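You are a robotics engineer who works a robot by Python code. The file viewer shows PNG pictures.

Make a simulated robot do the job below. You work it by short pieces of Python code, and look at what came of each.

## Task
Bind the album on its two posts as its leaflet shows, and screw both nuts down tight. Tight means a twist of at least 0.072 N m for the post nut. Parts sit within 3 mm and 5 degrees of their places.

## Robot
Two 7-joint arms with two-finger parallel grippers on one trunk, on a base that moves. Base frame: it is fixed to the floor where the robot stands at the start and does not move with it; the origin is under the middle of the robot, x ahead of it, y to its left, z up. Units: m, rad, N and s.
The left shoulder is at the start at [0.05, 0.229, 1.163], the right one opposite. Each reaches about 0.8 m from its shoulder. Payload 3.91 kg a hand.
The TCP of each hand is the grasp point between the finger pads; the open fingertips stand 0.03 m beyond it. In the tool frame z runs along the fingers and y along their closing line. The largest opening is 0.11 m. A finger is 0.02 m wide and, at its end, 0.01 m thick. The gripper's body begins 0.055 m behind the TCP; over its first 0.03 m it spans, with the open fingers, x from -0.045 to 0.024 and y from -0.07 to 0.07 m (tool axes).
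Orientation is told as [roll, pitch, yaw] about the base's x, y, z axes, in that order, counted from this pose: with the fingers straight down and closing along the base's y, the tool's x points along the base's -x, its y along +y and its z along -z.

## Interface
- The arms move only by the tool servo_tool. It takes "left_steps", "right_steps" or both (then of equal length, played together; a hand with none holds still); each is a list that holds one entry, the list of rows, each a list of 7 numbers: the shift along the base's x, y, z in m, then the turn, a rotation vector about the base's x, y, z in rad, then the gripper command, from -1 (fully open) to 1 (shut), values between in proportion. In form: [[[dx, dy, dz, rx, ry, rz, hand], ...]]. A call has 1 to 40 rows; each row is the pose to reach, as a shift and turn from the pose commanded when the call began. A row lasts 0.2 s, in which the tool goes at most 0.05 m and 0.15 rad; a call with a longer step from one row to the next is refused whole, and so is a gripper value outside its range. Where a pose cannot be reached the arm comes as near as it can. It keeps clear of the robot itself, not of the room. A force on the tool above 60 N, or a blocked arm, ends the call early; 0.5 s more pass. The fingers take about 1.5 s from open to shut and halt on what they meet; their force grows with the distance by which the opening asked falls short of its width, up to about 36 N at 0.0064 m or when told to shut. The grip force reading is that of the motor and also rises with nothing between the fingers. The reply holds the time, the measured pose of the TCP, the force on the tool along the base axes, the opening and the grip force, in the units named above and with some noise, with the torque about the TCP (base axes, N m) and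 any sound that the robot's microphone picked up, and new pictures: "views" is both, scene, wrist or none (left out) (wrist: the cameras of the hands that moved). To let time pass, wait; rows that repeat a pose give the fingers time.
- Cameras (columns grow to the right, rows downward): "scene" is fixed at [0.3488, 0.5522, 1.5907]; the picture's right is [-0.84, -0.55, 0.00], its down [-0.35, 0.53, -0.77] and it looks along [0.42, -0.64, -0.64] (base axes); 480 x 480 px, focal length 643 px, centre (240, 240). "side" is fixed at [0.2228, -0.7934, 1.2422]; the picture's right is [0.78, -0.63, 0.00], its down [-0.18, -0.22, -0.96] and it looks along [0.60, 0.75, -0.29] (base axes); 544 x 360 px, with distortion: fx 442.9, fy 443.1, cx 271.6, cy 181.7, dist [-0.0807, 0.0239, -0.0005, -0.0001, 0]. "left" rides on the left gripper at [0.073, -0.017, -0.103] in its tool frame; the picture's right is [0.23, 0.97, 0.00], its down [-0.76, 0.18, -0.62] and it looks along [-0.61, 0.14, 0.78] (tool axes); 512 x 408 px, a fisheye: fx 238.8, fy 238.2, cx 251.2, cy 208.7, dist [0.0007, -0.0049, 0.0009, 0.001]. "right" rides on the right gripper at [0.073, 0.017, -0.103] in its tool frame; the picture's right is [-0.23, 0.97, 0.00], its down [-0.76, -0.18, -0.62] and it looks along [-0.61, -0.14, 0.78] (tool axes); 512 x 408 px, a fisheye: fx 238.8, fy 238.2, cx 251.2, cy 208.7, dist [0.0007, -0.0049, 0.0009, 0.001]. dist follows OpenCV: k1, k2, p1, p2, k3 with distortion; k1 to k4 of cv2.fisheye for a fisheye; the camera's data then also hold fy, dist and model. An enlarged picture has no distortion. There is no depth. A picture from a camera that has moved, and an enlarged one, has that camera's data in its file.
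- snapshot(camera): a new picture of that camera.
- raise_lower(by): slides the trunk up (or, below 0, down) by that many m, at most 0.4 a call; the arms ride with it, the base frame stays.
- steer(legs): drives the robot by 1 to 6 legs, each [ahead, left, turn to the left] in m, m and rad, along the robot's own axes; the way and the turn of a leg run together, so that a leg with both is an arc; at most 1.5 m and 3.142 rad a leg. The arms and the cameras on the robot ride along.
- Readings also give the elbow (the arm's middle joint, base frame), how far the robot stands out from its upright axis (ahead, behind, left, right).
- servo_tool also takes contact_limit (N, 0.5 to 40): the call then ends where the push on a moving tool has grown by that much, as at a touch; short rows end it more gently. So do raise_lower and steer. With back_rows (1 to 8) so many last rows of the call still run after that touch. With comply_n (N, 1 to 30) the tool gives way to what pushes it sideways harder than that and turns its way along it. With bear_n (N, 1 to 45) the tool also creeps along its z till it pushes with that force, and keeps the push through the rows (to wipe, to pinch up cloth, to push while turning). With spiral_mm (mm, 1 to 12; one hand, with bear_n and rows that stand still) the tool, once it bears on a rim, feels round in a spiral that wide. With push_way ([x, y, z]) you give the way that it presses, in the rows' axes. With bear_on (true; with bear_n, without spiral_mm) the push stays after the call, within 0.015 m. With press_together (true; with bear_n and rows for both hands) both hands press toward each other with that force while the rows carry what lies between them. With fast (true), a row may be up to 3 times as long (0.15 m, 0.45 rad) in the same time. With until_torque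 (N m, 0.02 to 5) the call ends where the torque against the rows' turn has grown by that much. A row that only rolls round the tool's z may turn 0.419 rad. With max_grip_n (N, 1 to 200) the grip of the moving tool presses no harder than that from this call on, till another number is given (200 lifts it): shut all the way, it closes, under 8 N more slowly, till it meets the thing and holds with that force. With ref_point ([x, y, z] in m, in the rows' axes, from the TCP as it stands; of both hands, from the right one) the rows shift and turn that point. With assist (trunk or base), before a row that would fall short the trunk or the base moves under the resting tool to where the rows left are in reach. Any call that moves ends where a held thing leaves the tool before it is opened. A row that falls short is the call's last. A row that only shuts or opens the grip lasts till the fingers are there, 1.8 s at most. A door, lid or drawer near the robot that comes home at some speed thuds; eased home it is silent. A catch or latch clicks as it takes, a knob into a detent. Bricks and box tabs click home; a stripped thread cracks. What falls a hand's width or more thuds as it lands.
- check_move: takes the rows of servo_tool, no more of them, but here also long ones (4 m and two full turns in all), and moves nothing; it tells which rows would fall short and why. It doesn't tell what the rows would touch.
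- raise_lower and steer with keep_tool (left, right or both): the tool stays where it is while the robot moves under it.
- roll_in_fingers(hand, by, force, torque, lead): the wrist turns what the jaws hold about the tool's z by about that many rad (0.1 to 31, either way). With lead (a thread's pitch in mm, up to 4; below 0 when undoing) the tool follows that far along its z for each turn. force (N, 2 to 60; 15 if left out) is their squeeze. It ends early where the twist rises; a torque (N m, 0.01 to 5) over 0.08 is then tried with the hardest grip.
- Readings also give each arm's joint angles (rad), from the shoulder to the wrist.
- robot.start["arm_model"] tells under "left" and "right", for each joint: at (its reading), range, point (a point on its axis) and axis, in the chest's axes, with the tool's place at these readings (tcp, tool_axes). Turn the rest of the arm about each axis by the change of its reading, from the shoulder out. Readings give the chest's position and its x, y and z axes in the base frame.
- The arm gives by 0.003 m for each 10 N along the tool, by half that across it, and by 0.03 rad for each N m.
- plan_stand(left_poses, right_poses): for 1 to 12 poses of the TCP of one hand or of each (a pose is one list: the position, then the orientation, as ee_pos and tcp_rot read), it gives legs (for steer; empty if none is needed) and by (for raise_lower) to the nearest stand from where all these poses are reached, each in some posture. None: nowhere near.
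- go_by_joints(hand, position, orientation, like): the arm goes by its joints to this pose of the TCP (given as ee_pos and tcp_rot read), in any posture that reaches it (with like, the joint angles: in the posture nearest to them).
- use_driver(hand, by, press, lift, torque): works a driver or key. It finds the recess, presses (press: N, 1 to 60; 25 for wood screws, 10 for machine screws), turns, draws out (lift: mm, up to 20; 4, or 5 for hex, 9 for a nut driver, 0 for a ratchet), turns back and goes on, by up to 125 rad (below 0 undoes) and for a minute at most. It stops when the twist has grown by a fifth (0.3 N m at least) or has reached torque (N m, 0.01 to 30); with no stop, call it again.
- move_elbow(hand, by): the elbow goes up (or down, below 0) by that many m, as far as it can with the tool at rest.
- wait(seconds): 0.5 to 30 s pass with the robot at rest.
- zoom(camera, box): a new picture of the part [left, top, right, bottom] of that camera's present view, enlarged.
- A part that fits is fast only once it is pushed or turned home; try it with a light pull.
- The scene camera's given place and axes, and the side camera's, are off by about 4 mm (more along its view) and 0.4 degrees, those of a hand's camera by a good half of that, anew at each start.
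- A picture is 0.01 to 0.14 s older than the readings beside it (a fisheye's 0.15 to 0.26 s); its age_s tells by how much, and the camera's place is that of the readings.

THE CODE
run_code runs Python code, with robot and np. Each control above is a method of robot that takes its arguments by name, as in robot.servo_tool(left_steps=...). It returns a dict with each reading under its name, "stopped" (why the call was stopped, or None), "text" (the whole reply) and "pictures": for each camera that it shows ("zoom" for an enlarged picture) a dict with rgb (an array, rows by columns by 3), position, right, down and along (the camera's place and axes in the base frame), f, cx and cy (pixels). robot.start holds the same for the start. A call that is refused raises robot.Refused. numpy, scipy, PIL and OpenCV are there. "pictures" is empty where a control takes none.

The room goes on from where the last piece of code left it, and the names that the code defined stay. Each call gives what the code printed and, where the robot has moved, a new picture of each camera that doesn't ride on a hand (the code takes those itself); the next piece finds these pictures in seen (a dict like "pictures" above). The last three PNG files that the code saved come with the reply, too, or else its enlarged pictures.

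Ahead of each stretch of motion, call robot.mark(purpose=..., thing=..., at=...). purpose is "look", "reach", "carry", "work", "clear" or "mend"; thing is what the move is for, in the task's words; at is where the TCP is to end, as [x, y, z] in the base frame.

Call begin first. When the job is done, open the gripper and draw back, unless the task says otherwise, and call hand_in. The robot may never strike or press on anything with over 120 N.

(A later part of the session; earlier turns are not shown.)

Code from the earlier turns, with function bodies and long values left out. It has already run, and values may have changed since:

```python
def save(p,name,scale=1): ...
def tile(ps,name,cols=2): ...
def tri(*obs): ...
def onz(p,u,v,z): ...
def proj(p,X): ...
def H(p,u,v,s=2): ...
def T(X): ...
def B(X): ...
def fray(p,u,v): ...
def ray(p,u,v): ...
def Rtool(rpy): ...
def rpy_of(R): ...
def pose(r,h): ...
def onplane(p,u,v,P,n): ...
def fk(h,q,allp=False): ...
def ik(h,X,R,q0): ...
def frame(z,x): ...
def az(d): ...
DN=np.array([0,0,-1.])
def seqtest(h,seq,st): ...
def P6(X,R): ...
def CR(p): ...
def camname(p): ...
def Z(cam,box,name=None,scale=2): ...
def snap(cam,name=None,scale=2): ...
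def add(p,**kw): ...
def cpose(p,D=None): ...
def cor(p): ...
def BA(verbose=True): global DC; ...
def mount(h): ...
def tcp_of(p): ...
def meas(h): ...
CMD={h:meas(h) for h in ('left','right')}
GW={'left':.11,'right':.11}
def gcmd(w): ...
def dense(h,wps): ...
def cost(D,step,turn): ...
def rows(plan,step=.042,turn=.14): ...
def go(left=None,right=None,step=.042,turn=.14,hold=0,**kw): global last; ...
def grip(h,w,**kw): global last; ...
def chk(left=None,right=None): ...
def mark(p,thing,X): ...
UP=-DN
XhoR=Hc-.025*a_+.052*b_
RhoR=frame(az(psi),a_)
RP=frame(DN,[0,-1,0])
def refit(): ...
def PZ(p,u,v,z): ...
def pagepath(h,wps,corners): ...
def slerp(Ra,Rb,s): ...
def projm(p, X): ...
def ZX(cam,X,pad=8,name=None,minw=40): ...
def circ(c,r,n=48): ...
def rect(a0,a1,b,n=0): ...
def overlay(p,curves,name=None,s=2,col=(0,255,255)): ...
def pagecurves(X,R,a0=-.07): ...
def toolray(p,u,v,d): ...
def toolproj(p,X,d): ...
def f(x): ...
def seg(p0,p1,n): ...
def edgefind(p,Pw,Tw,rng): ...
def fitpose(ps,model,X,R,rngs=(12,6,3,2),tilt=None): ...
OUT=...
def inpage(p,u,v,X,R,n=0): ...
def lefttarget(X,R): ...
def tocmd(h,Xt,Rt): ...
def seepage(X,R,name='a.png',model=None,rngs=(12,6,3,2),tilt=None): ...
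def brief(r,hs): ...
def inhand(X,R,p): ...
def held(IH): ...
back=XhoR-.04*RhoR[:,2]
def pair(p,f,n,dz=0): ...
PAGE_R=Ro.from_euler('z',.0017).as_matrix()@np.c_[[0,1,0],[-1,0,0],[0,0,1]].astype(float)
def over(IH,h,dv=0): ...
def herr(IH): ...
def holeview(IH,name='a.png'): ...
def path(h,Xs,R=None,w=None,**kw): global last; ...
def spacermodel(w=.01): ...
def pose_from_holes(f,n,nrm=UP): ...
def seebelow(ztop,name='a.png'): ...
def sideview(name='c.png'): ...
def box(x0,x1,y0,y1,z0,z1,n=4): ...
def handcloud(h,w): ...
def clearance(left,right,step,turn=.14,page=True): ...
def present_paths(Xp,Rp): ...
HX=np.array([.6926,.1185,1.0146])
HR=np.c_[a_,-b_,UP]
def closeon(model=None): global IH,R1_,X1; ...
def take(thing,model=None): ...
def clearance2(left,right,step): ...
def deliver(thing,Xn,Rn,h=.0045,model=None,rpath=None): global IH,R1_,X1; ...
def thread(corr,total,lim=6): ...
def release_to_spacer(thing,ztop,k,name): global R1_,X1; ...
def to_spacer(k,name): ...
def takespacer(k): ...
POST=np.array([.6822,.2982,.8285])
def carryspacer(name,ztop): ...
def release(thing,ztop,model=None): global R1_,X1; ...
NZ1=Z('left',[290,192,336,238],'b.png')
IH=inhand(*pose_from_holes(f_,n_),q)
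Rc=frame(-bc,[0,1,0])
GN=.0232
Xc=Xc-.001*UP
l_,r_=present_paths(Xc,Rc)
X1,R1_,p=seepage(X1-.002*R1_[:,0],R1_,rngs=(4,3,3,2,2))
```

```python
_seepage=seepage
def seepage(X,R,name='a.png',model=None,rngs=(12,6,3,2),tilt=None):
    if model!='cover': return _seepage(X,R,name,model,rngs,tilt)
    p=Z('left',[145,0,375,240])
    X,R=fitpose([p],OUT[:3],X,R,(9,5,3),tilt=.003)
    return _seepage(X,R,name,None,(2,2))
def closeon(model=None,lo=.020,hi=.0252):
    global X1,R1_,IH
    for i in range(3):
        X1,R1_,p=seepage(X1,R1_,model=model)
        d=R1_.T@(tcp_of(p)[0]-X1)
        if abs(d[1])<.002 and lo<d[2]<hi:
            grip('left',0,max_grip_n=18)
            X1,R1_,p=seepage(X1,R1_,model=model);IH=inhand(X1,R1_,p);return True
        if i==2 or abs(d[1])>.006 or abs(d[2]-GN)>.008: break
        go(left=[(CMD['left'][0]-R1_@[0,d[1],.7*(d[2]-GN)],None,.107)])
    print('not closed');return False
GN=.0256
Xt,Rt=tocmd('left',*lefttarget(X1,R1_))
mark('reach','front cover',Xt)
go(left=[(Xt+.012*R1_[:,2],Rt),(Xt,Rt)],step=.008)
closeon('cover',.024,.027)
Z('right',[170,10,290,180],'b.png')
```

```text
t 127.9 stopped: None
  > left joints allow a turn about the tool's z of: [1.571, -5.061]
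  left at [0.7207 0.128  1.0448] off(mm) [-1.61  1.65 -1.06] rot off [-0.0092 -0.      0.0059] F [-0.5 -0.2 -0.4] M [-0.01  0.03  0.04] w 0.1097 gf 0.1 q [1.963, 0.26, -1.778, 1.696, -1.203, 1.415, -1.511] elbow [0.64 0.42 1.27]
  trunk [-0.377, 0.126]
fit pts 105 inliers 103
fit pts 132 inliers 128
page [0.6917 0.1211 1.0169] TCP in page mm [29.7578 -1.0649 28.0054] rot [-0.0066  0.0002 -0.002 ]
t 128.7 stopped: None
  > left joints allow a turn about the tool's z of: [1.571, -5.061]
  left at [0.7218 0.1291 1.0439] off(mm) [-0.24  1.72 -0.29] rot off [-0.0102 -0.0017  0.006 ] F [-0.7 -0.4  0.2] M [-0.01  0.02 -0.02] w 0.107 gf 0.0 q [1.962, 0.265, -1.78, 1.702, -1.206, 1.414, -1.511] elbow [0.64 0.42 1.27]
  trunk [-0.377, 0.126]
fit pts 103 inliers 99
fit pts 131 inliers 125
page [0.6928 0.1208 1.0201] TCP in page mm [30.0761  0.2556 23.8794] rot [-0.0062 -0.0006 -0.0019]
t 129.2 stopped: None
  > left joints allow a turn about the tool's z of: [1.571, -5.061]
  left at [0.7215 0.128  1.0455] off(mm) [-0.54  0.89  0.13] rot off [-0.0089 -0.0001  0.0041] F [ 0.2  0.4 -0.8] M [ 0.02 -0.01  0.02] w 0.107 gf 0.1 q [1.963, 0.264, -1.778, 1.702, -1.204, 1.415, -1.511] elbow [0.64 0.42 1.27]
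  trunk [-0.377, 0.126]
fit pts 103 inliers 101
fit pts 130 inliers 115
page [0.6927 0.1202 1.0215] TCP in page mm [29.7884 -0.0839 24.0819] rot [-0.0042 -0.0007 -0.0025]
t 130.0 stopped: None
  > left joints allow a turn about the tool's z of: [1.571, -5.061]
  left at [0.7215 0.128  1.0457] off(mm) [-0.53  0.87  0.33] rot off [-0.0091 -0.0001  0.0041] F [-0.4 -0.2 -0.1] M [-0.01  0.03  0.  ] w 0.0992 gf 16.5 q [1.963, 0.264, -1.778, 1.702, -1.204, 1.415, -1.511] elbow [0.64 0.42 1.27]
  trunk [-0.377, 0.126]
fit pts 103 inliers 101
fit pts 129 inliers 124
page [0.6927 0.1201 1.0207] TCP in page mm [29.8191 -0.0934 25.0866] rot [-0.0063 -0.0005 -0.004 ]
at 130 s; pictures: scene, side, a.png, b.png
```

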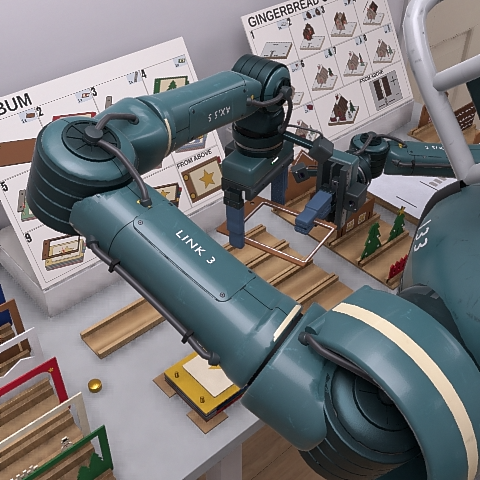

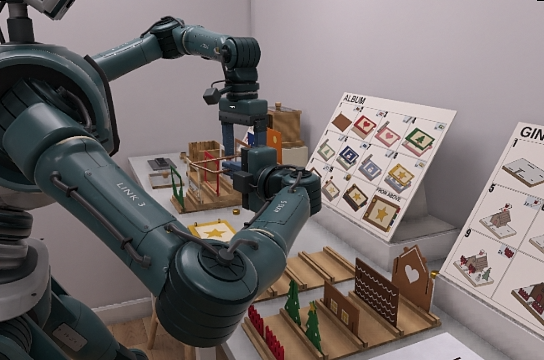

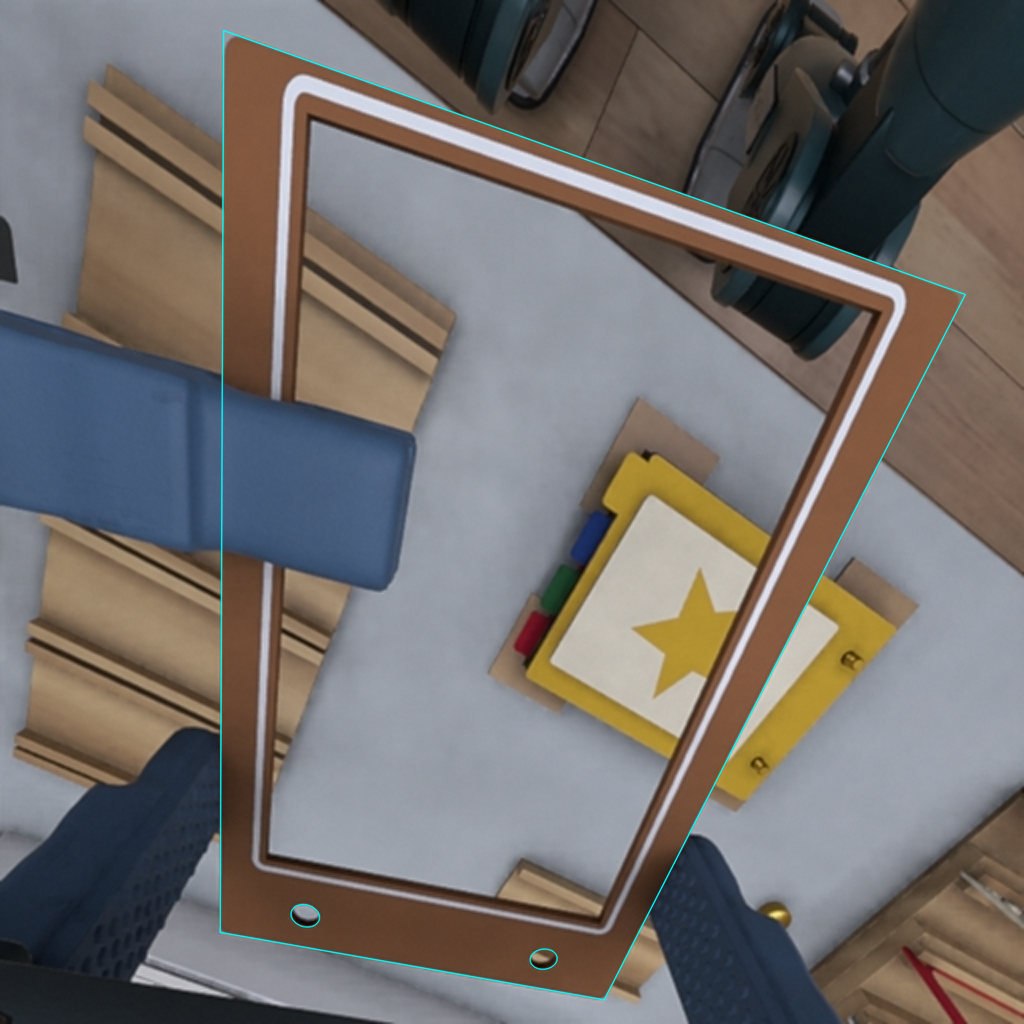

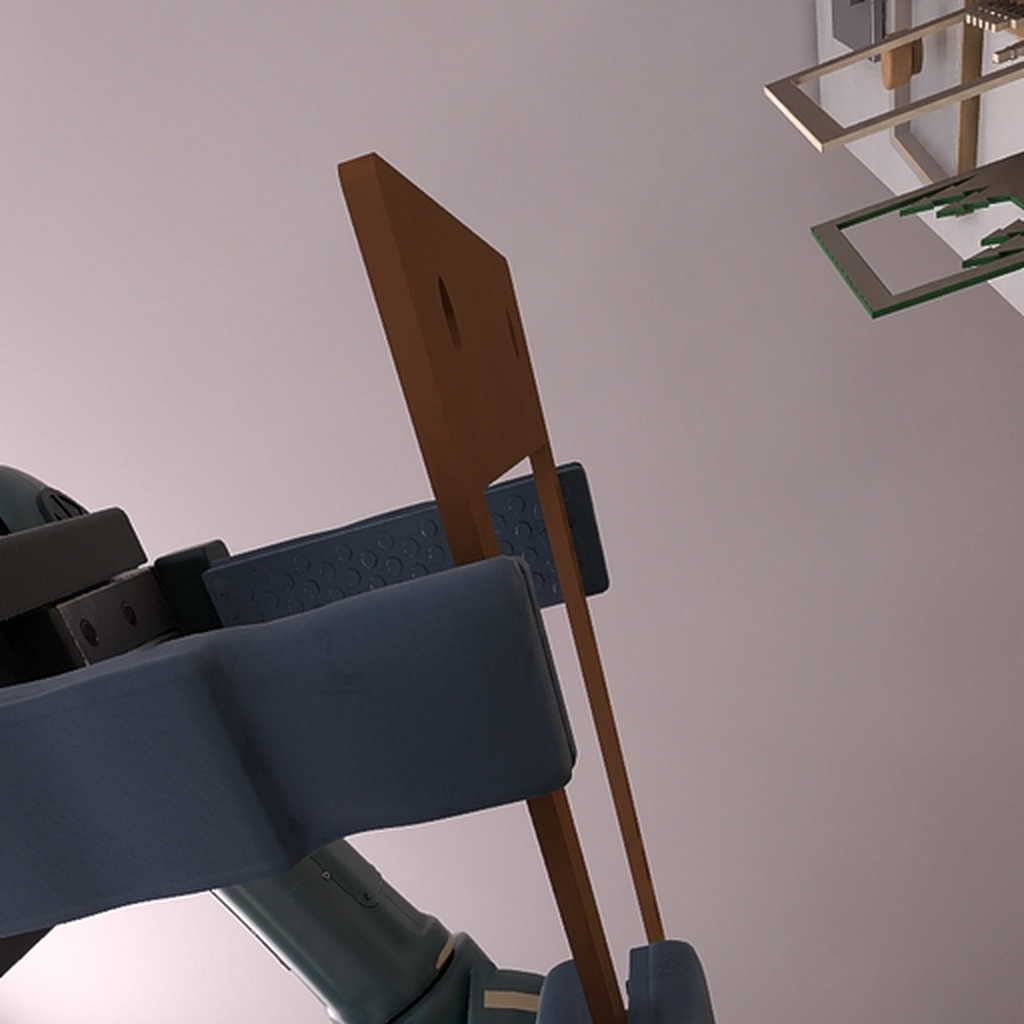

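```python
RN_=frame(DN,[1,0,0]);XW=np.array([.86,-.10,.985])
deliver('front cover',XW,RN_,h=.0052,model='cover',rpath=[((back+XW)/2+[0,-.01,.012],slerp(RhoR,RN_,.5)),(XW,RN_,.036)])
GW['right']=.036
sideview()
```

```text
t 130.8 stopped: None
  > right joints allow a turn about the tool's z of: [3.84, -3.491]
  right at [0.6785 0.0647 1.022 ] off(mm) [-0.86  1.37  2.  ] rot off [-0.0072 -0.0026 -0.002 ] F [-0.1  0.1  0.4] M [ 0.03  0.01 -0.01] w 0.0244 gf 0.0 q [0.759, 0.887, -0.981, 1.887, -0.529, 0.995, 0.079] elbow [ 0.51 -0.33  1.01]
  trunk [-0.377, 0.126]
t 131.7 stopped: None
  > right joints allow a turn about the tool's z of: [3.84, -3.491]
  right at [0.6893 0.0258 1.023 ] off(mm) [-0.33  1.16  3.  ] rot off [-0.0051 -0.0012 -0.0034] F [-0.8  0.2 -1.3] M [0.02 0.01 0.04] w 0.0303 gf 0.1 q [0.742, 0.948, -0.937, 1.829, -0.475, 1.103, 0.038] elbow [ 0.5  -0.34  1.02]
  trunk [-0.377, 0.126]
[0.024 0.044 0.065 0.084 0.101 0.119 0.139 0.159 0.182 0.209 0.223 0.237
 0.242]
t 135.1 stopped: None
  > left joints allow a turn about the tool's z of: [2.793, -3.142]
  > right joints allow a turn about the tool's z of: [2.269, -3.665]
  left at [0.6825 0.2683 0.857 ] off(mm) [ 0.14  0.77 -1.76] rot off [-0.0031 -0.0051  0.0015] F [-1.1 -0.3  0.9] M [-0.    0.01  0.01] w 0.0991 gf 16.0 q [1.784, 0.606, -2.201, 2.058, -1.665, 1.038, -0.148] elbow [0.62 0.52 1.2 ]
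  right at [ 0.8595 -0.0979  0.9867] off(mm) [-0.55  2.1   1.75] rot off [ 0.0012 -0.0024 -0.0044] F [-0.3 -0.2  0.5] M [-0.02  0.01 -0.01] w 0.0361 gf 0.0 q [1.534, 0.665, -1.447, 1.368, -1.623, 1.663, 0.707] elbow [ 0.62 -0.28  1.15]
  trunk [-0.377, 0.126]
fit pts 111 inliers 111
fit pts 140 inliers 130
page [0.6826 0.2384 0.832 ] TCP in page mm [29.7854 -0.1152 25.115 ] rot [-0.0053 -0.0009 -0.0036]
holes minus post tops mm [0.24 0.25 3.49] [0.24 0.18 3.13] normal [-0.0061  0.0034  1.    ]
at 135 s; pictures: scene, side, b.png, a.png, c.png
```

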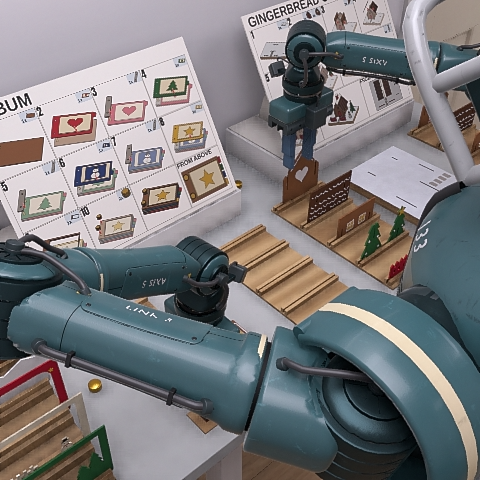

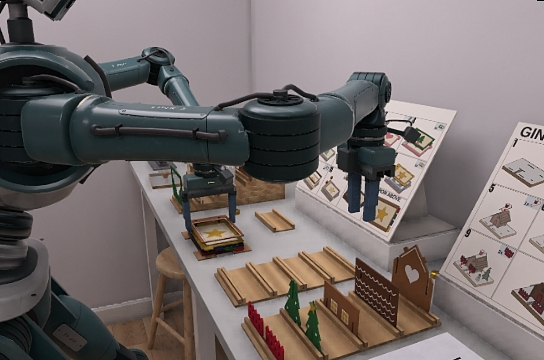

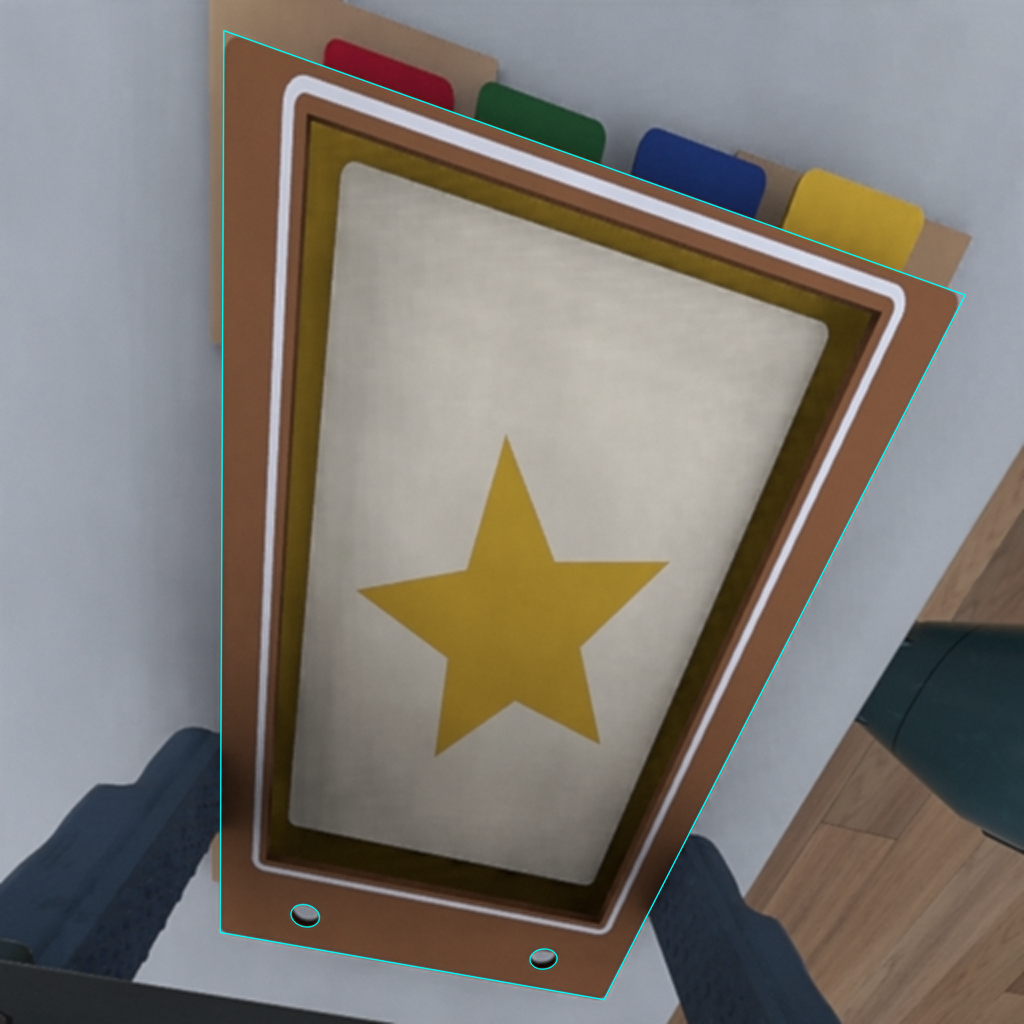

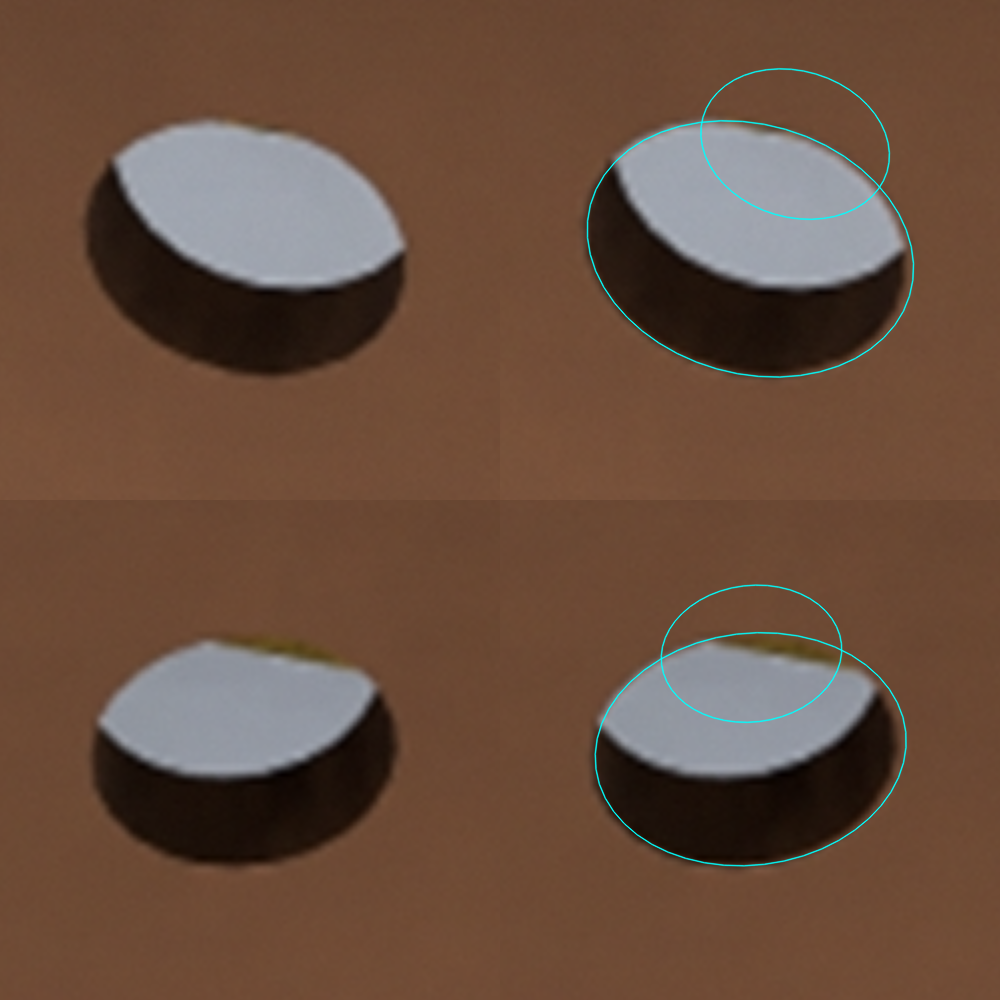

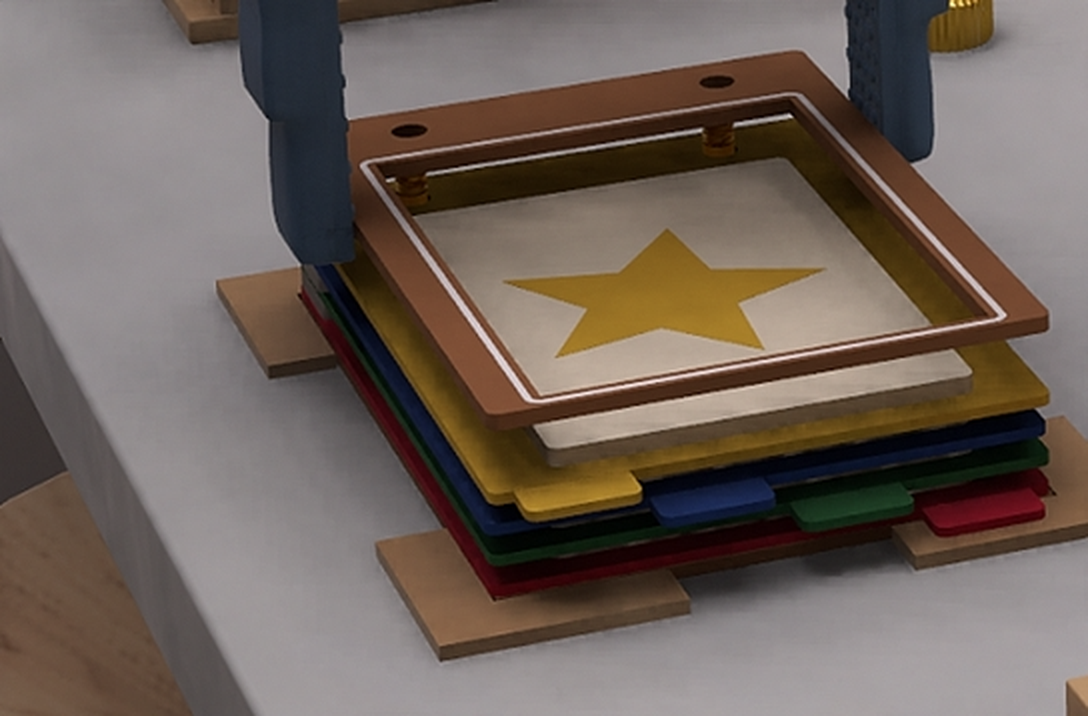

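```python
BL=[seg([-.06,.038,.003],[.04,.038,.003],30),seg([-.06,-.038,.003],[.04,-.038,.003],30),seg([.044,-.034,.003],[.044,.034,.003],30),seg([-.064,-.034,.003],[-.064,.034,.003],30)]
def seeblock(cam='left',box=[145,0,375,240],name='a.png',X=None,R=None,rngs=(8,5,3,2)):
    p=Z(cam,box)
    X,R=fitpose([p],BL,POST+[0,-.06,-.0097] if X is None else X,PAGE_R if R is None else R,rngs)
    c=X+R@[.06,0,.0097];print('post tops from block',c,(c-POST)*1e3,R[:,0],R[:,2])
    overlay(p,[X+rect(-.064,.044,.038,.003)@R.T],name);return X,R
Xy_,Ry_=seeblock();Xh,Rh=held(IH)
for s in(-1,1): print(Ry_.T@(Xh+Rh@[.06,s*.03,0]-(Xy_+Ry_@[.06,s*.03,.0097]))*1e3)
```

```text
fit pts 120 inliers 116
post tops from block [0.6824 0.2973 0.8272] [ 0.2067 -0.9257 -1.2575] [0.001  1.     0.0025] [ 0.0068 -0.0025  1.    ]
[1.2713 0.0014 4.9489]
[ 1.0403 -0.0039  4.1805]
at 135 s; pictures: a.png
```

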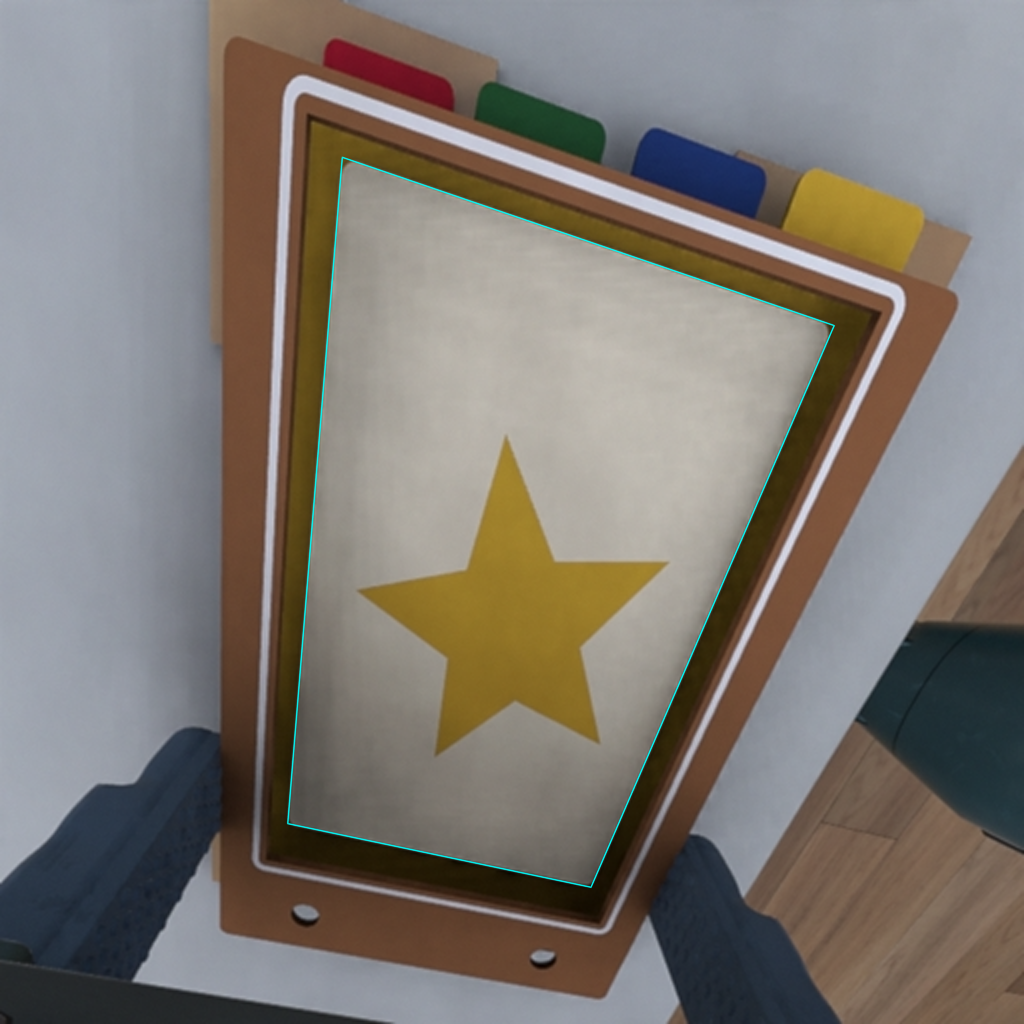

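```python
X0=CMD['left'][0]+[0,-.0011,0]
path('left',[X0-z*UP for z in (0,.0005,.0015,.003,.0045,.006,.0072,.0082,.009,.0097)],contact_limit=5)
herr(IH);hv=holeview(IH);sideview()
Xy_,Ry_=seeblock(name='b.png',rngs=(5,3,2));Xh,Rh=held(IH)
for s in(-1,1): print(Ry_.T@(Xh+Rh@[.06,s*.03,0]-(Xy_+Ry_@[.06,s*.03,.0097]))*1e3)
```

```text
t 137.7 stopped: stopped in row 10 (left hand): the force on the tool changed by as much as was asked; the commanded pose now lies on the row's line, as far along as the tool got
  > left joints allow a turn about the tool's z of: [2.793, -3.142]
  > stopped in row 10 (left hand): the force on the tool changed by as much as was asked; the commanded pose now lies on the row's line, as far along as the tool got
  left at [0.6831 0.2672 0.8513] off(mm) [0.78 0.83 2.17] rot off [-0.0002 -0.0035  0.0025] F [0.7 1.1 0.7] M [-0.    0.08 -0.02] w 0.0991 gf 16.3 q [1.768, 0.597, -2.204, 2.047, -1.676, 1.033, -0.145] elbow [0.62 0.52 1.2 ]
  trunk [-0.377, 0.126]
holes minus post tops mm [ 0.81 -0.69 -2.24] [ 0.81 -0.82 -2.51] normal [-0.0045  0.0006  1.    ]
fit pts 120 inliers 118
post tops from block [0.6827 0.2977 0.8291] [ 0.4784 -0.5073  0.5928] [-0.0021  1.      0.0077] [ 0.0021 -0.0077  1.    ]
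[-0.219  -0.3388 -2.7666]
[-0.3208 -0.3401 -3.1602]
at 138 s; pictures: scene, side, a.png, c.png, b.png
```

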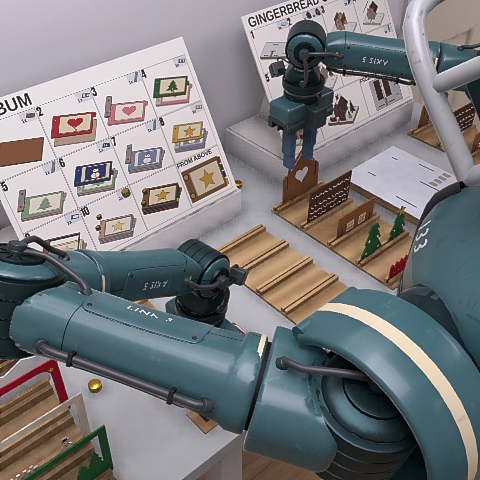

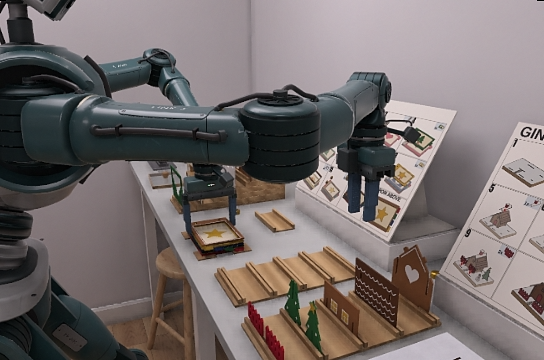

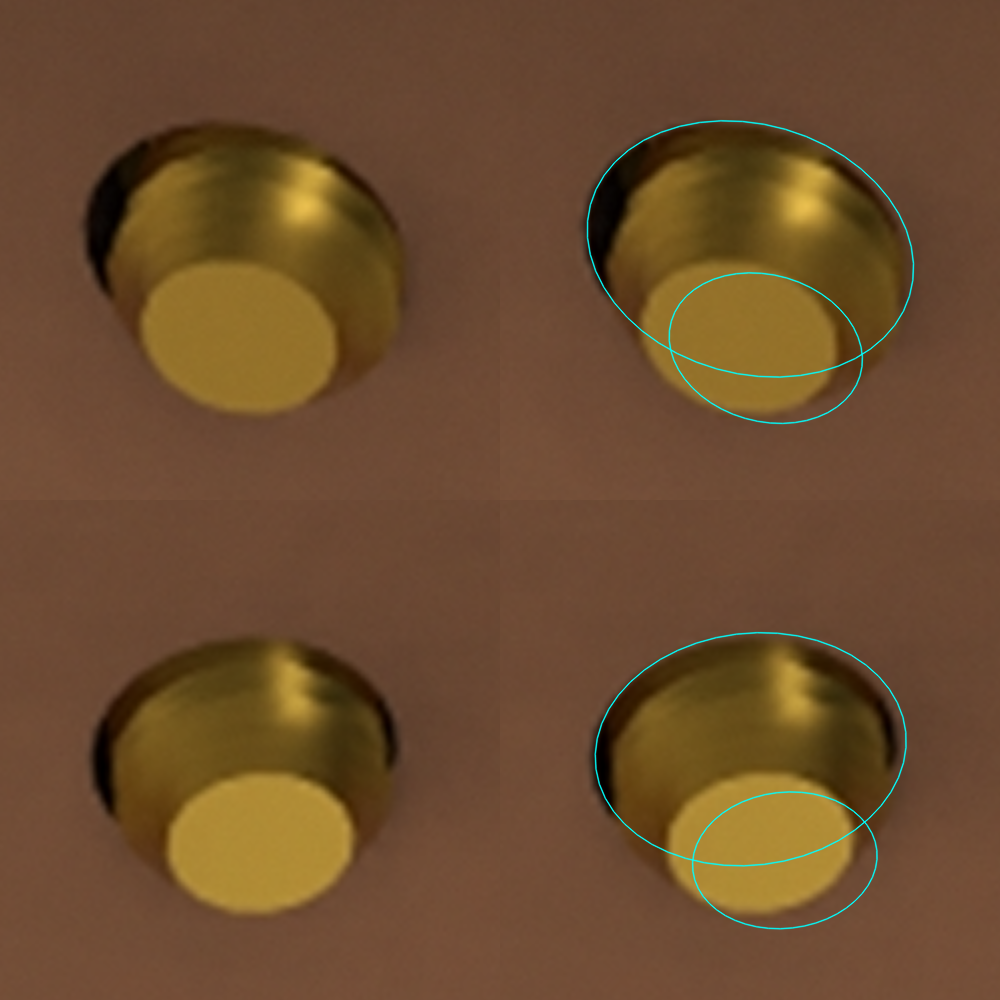

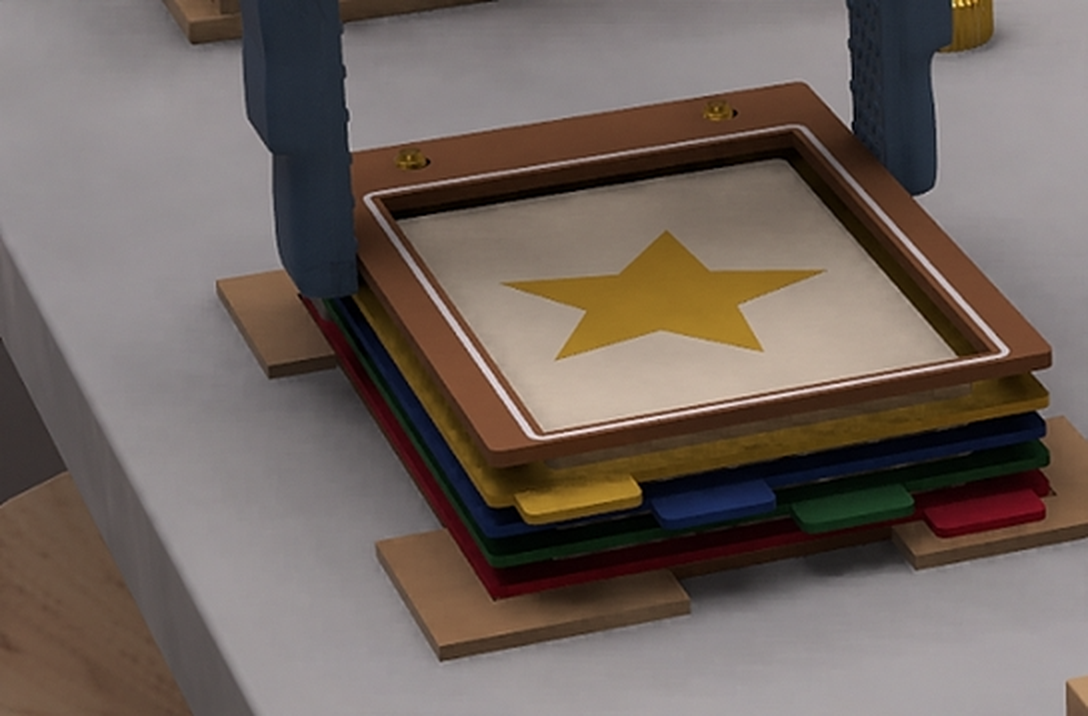

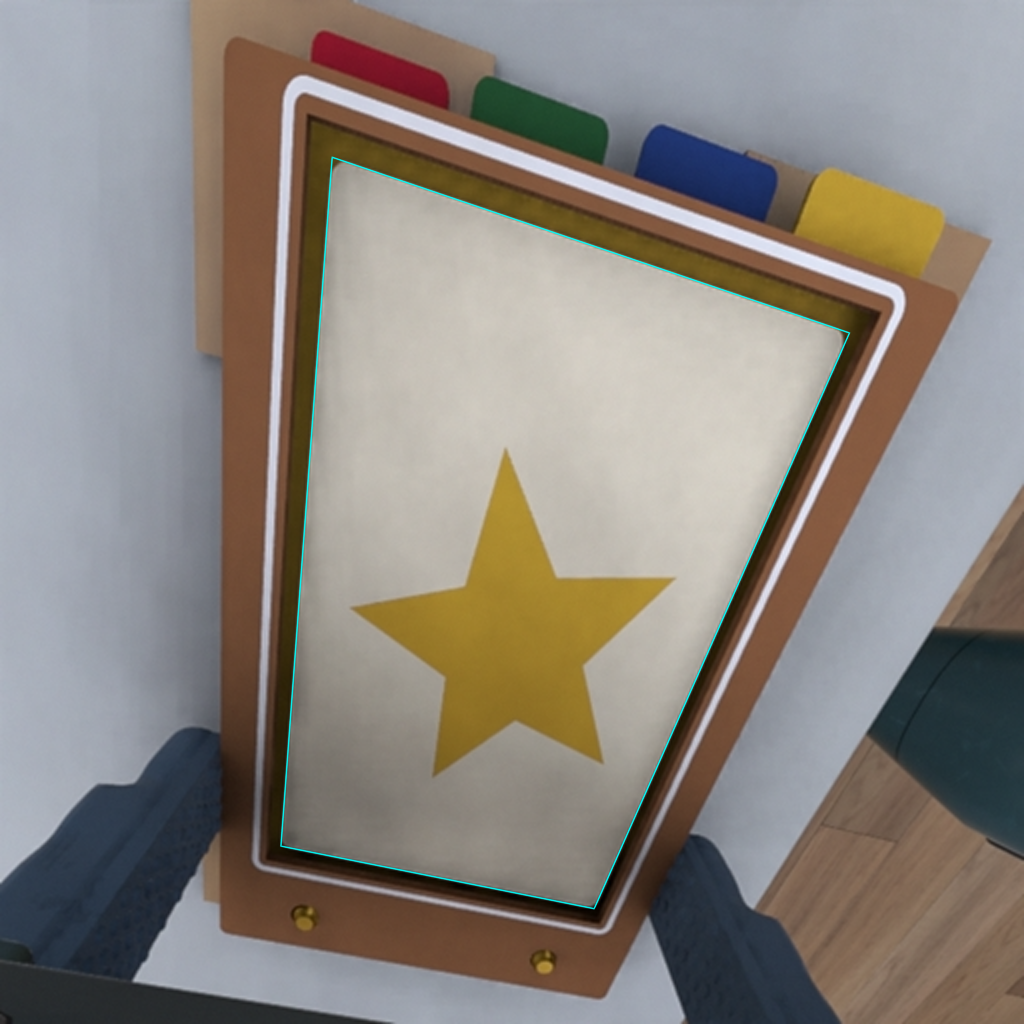

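```python
print(release('front cover',.8225,model='cover'));print(R1_)
Xy_,Ry_=seeblock(name='a.png',rngs=(4,3,2));print('cover over yellow',Ry_.T@(X1-Xy_)*1e3,[Ry_.T@(X1+R1_@[.06,s*.03,0]-Xy_-Ry_@[.06,s*.03,0])*1e3 for s in(-1,1)])
sideview()
```

```text
t 138.3 stopped: None
  > left joints allow a turn about the tool's z of: [2.793, -3.142]
  left at [0.6831 0.2674 0.8512] off(mm) [-0.01  0.13 -0.08] rot off [0.0001 0.0006 0.0003] F [ 0.2  1.  -0.5] M [-0.04 -0.01  0.01] w 0.1099 gf 0.0 q [1.768, 0.597, -2.204, 2.047, -1.676, 1.033, -0.145] elbow [0.62 0.52 1.2 ]
  trunk [-0.377, 0.126]
fit pts 112 inliers 111
fit pts 140 inliers 140
page [0.6832 0.238  0.8211] TCP in page mm [29.4842 -0.0591 29.9472] rot [-0.0096  0.0037 -0.0036]
True
[[-0.0041 -1.      0.0004]
 [ 1.     -0.0041 -0.004 ]
 [ 0.004   0.0004  1.    ]]
fit pts 120 inliers 120
post tops from block [0.6824 0.2978 0.8287] [ 0.167  -0.3861  0.207 ] [-0.0046  1.      0.0027] [ 0.0034 -0.0027  1.    ]
cover over yellow [ 0.1717 -0.5475  2.2648] [array([ 0.1566, -0.5771,  2.4369]), array([ 0.1867, -0.5774,  2.2544])]
at 138 s; pictures: scene, side, b.png, a.png, c.png
```

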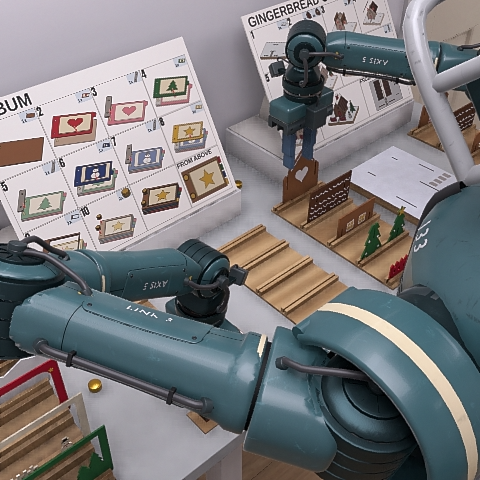

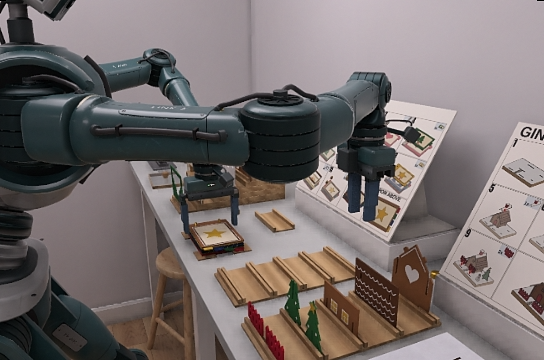

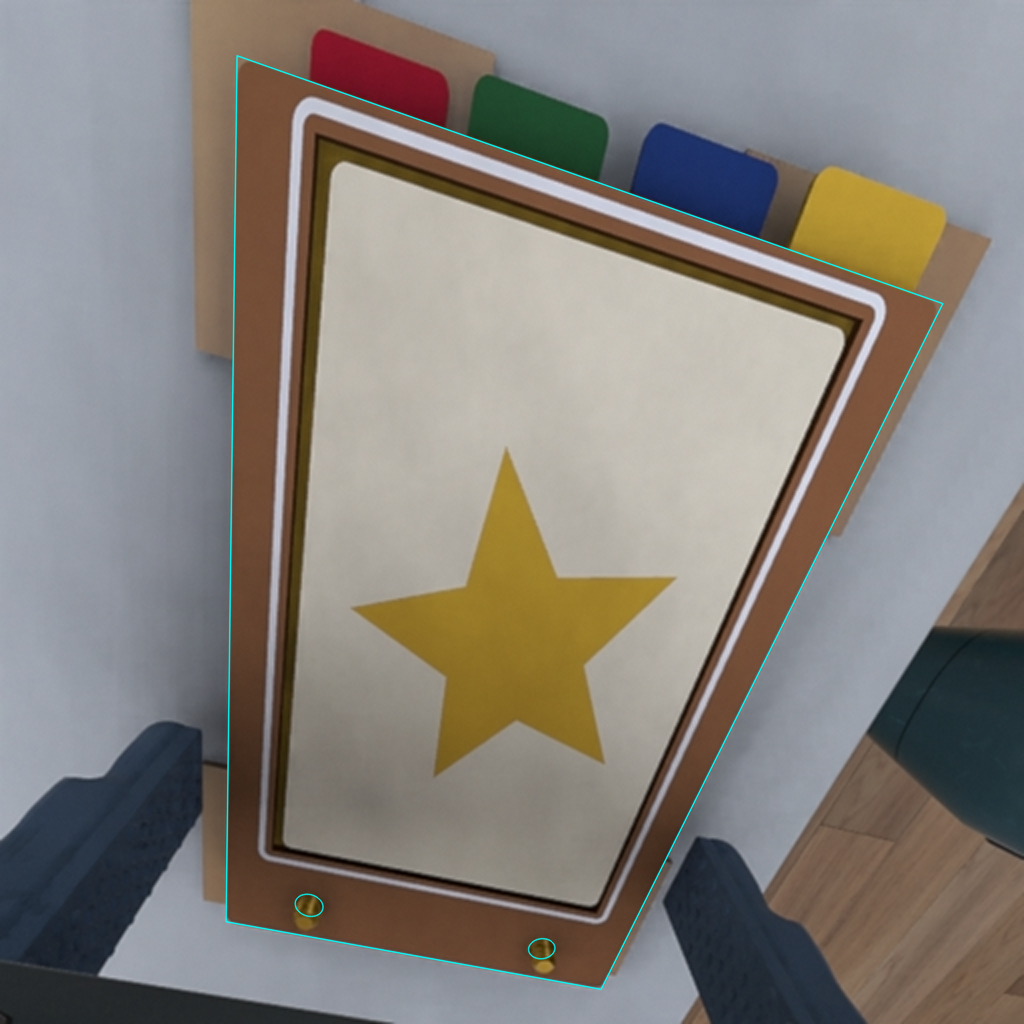

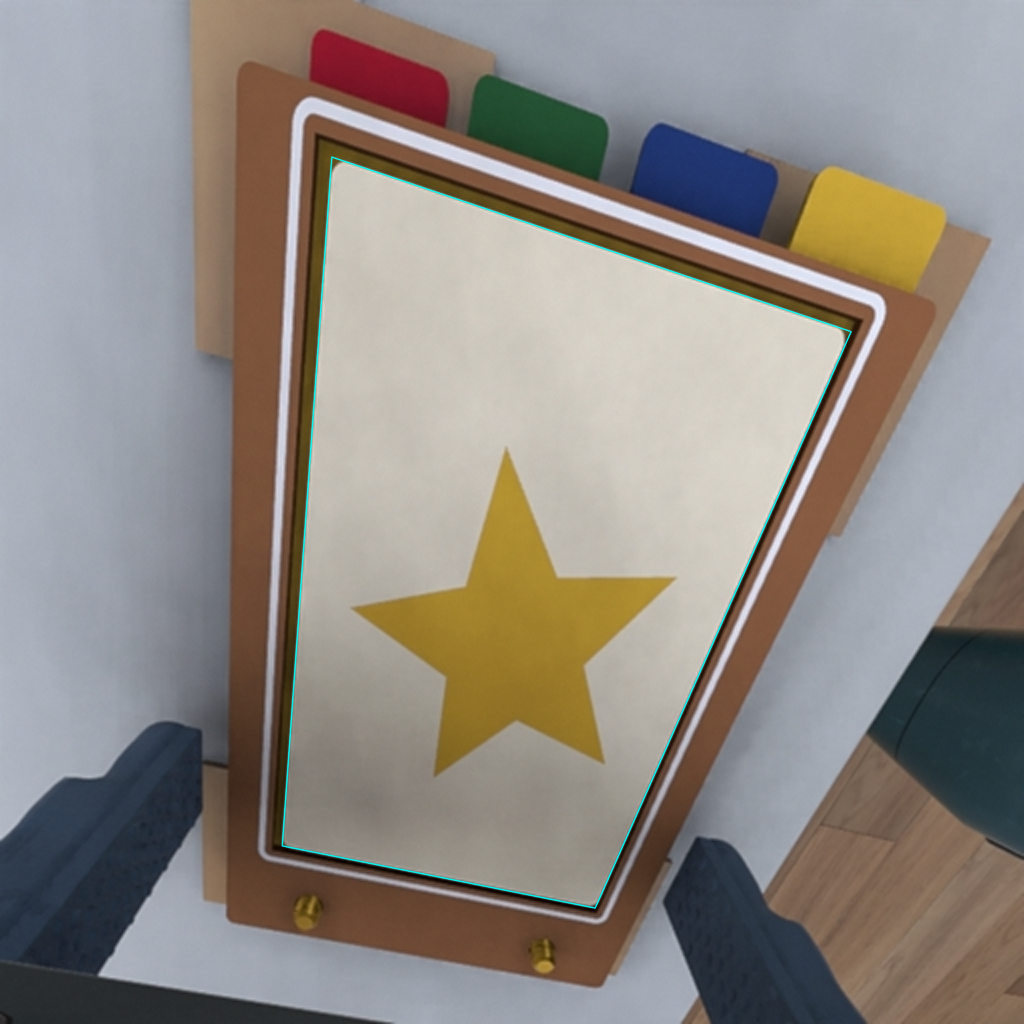

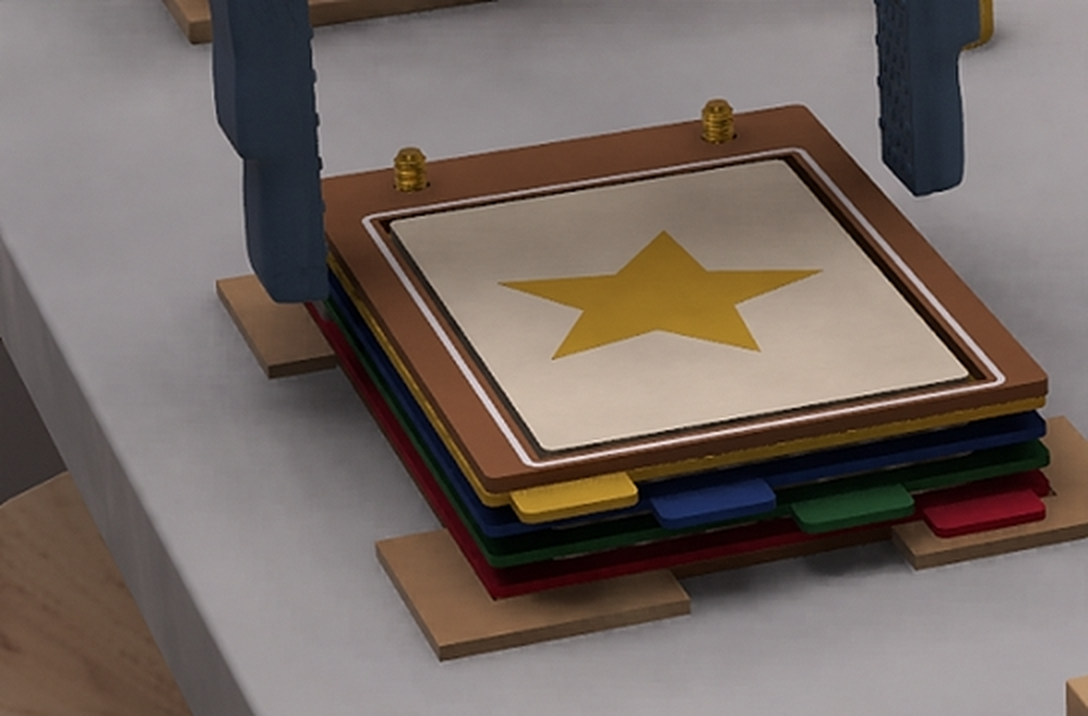

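```python
def fitcircle(p,uv,z):
    P=np.array([PZ(p,u,v,z)[:2] for u,v in uv]);A=np.c_[2*P,np.ones(len(P))];s=np.linalg.lstsq(A,(P**2).sum(1),rcond=None)[0]
    return s[:2],np.sqrt(s[2]+s[:2]@s[:2])
topr=[(325,610),(709,557),(545,436),(485,722),(372,692),(665,470),(382,497),(665,650)]
botr=[(292,495),(325,400),(405,342),(505,321),(600,342),(645,385)]
print(fitcircle(NZ1,botr,.793))
for hgt in (.009,.010,.011,.012): print(hgt,fitcircle(NZ1,topr,.793+hgt))
N1=np.array([.7912,.3925,.796])
mark('reach','near post nut',N1+.035*UP)
L=CMD['left'][0]
go(left=[(L+.018*UP,None,.11),(L+[.04,.045,.03],RP,.075),(N1+.052*UP,RP,.036)],step=.025)
q=ZX('left',[N1+[.03,0,.01],N1+[-.03,0,.01]],name='a.png');snap('left','b.png')
ZX('side',[N1+[.08,0,.17],N1+[-.08,0,-.01]],name='c.png')
```

```text
(array([0.7931, 0.3945]), np.float64(0.01001314484966047))
0.009 (array([0.7925, 0.3951]), np.float64(0.010085982073586588))
0.01 (array([0.793 , 0.3943]), np.float64(0.010019960998012516))
0.011 (array([0.7936, 0.3935]), np.float64(0.009953939922535876))
0.012 (array([0.7941, 0.3927]), np.float64(0.009887918847063179))
t 140.8 stopped: None
  > left joints allow a turn about the tool's z of: [2.094, -3.84]
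  left at [0.7912 0.3934 0.8482] off(mm) [-0.03  0.87  0.25] rot off [ 0.0022 -0.007  -0.0015] F [0.4 0.9 0.6] M [ 0.03  0.04 -0.01] w 0.055 gf 0.1 q [1.752, 0.785, -2.199, 1.644, -1.475, 1.065, -0.778] elbow [0.59 0.57 1.18]
  trunk [-0.377, 0.126]
at 141 s; pictures: scene, side, a.png, b.png, c.png
```

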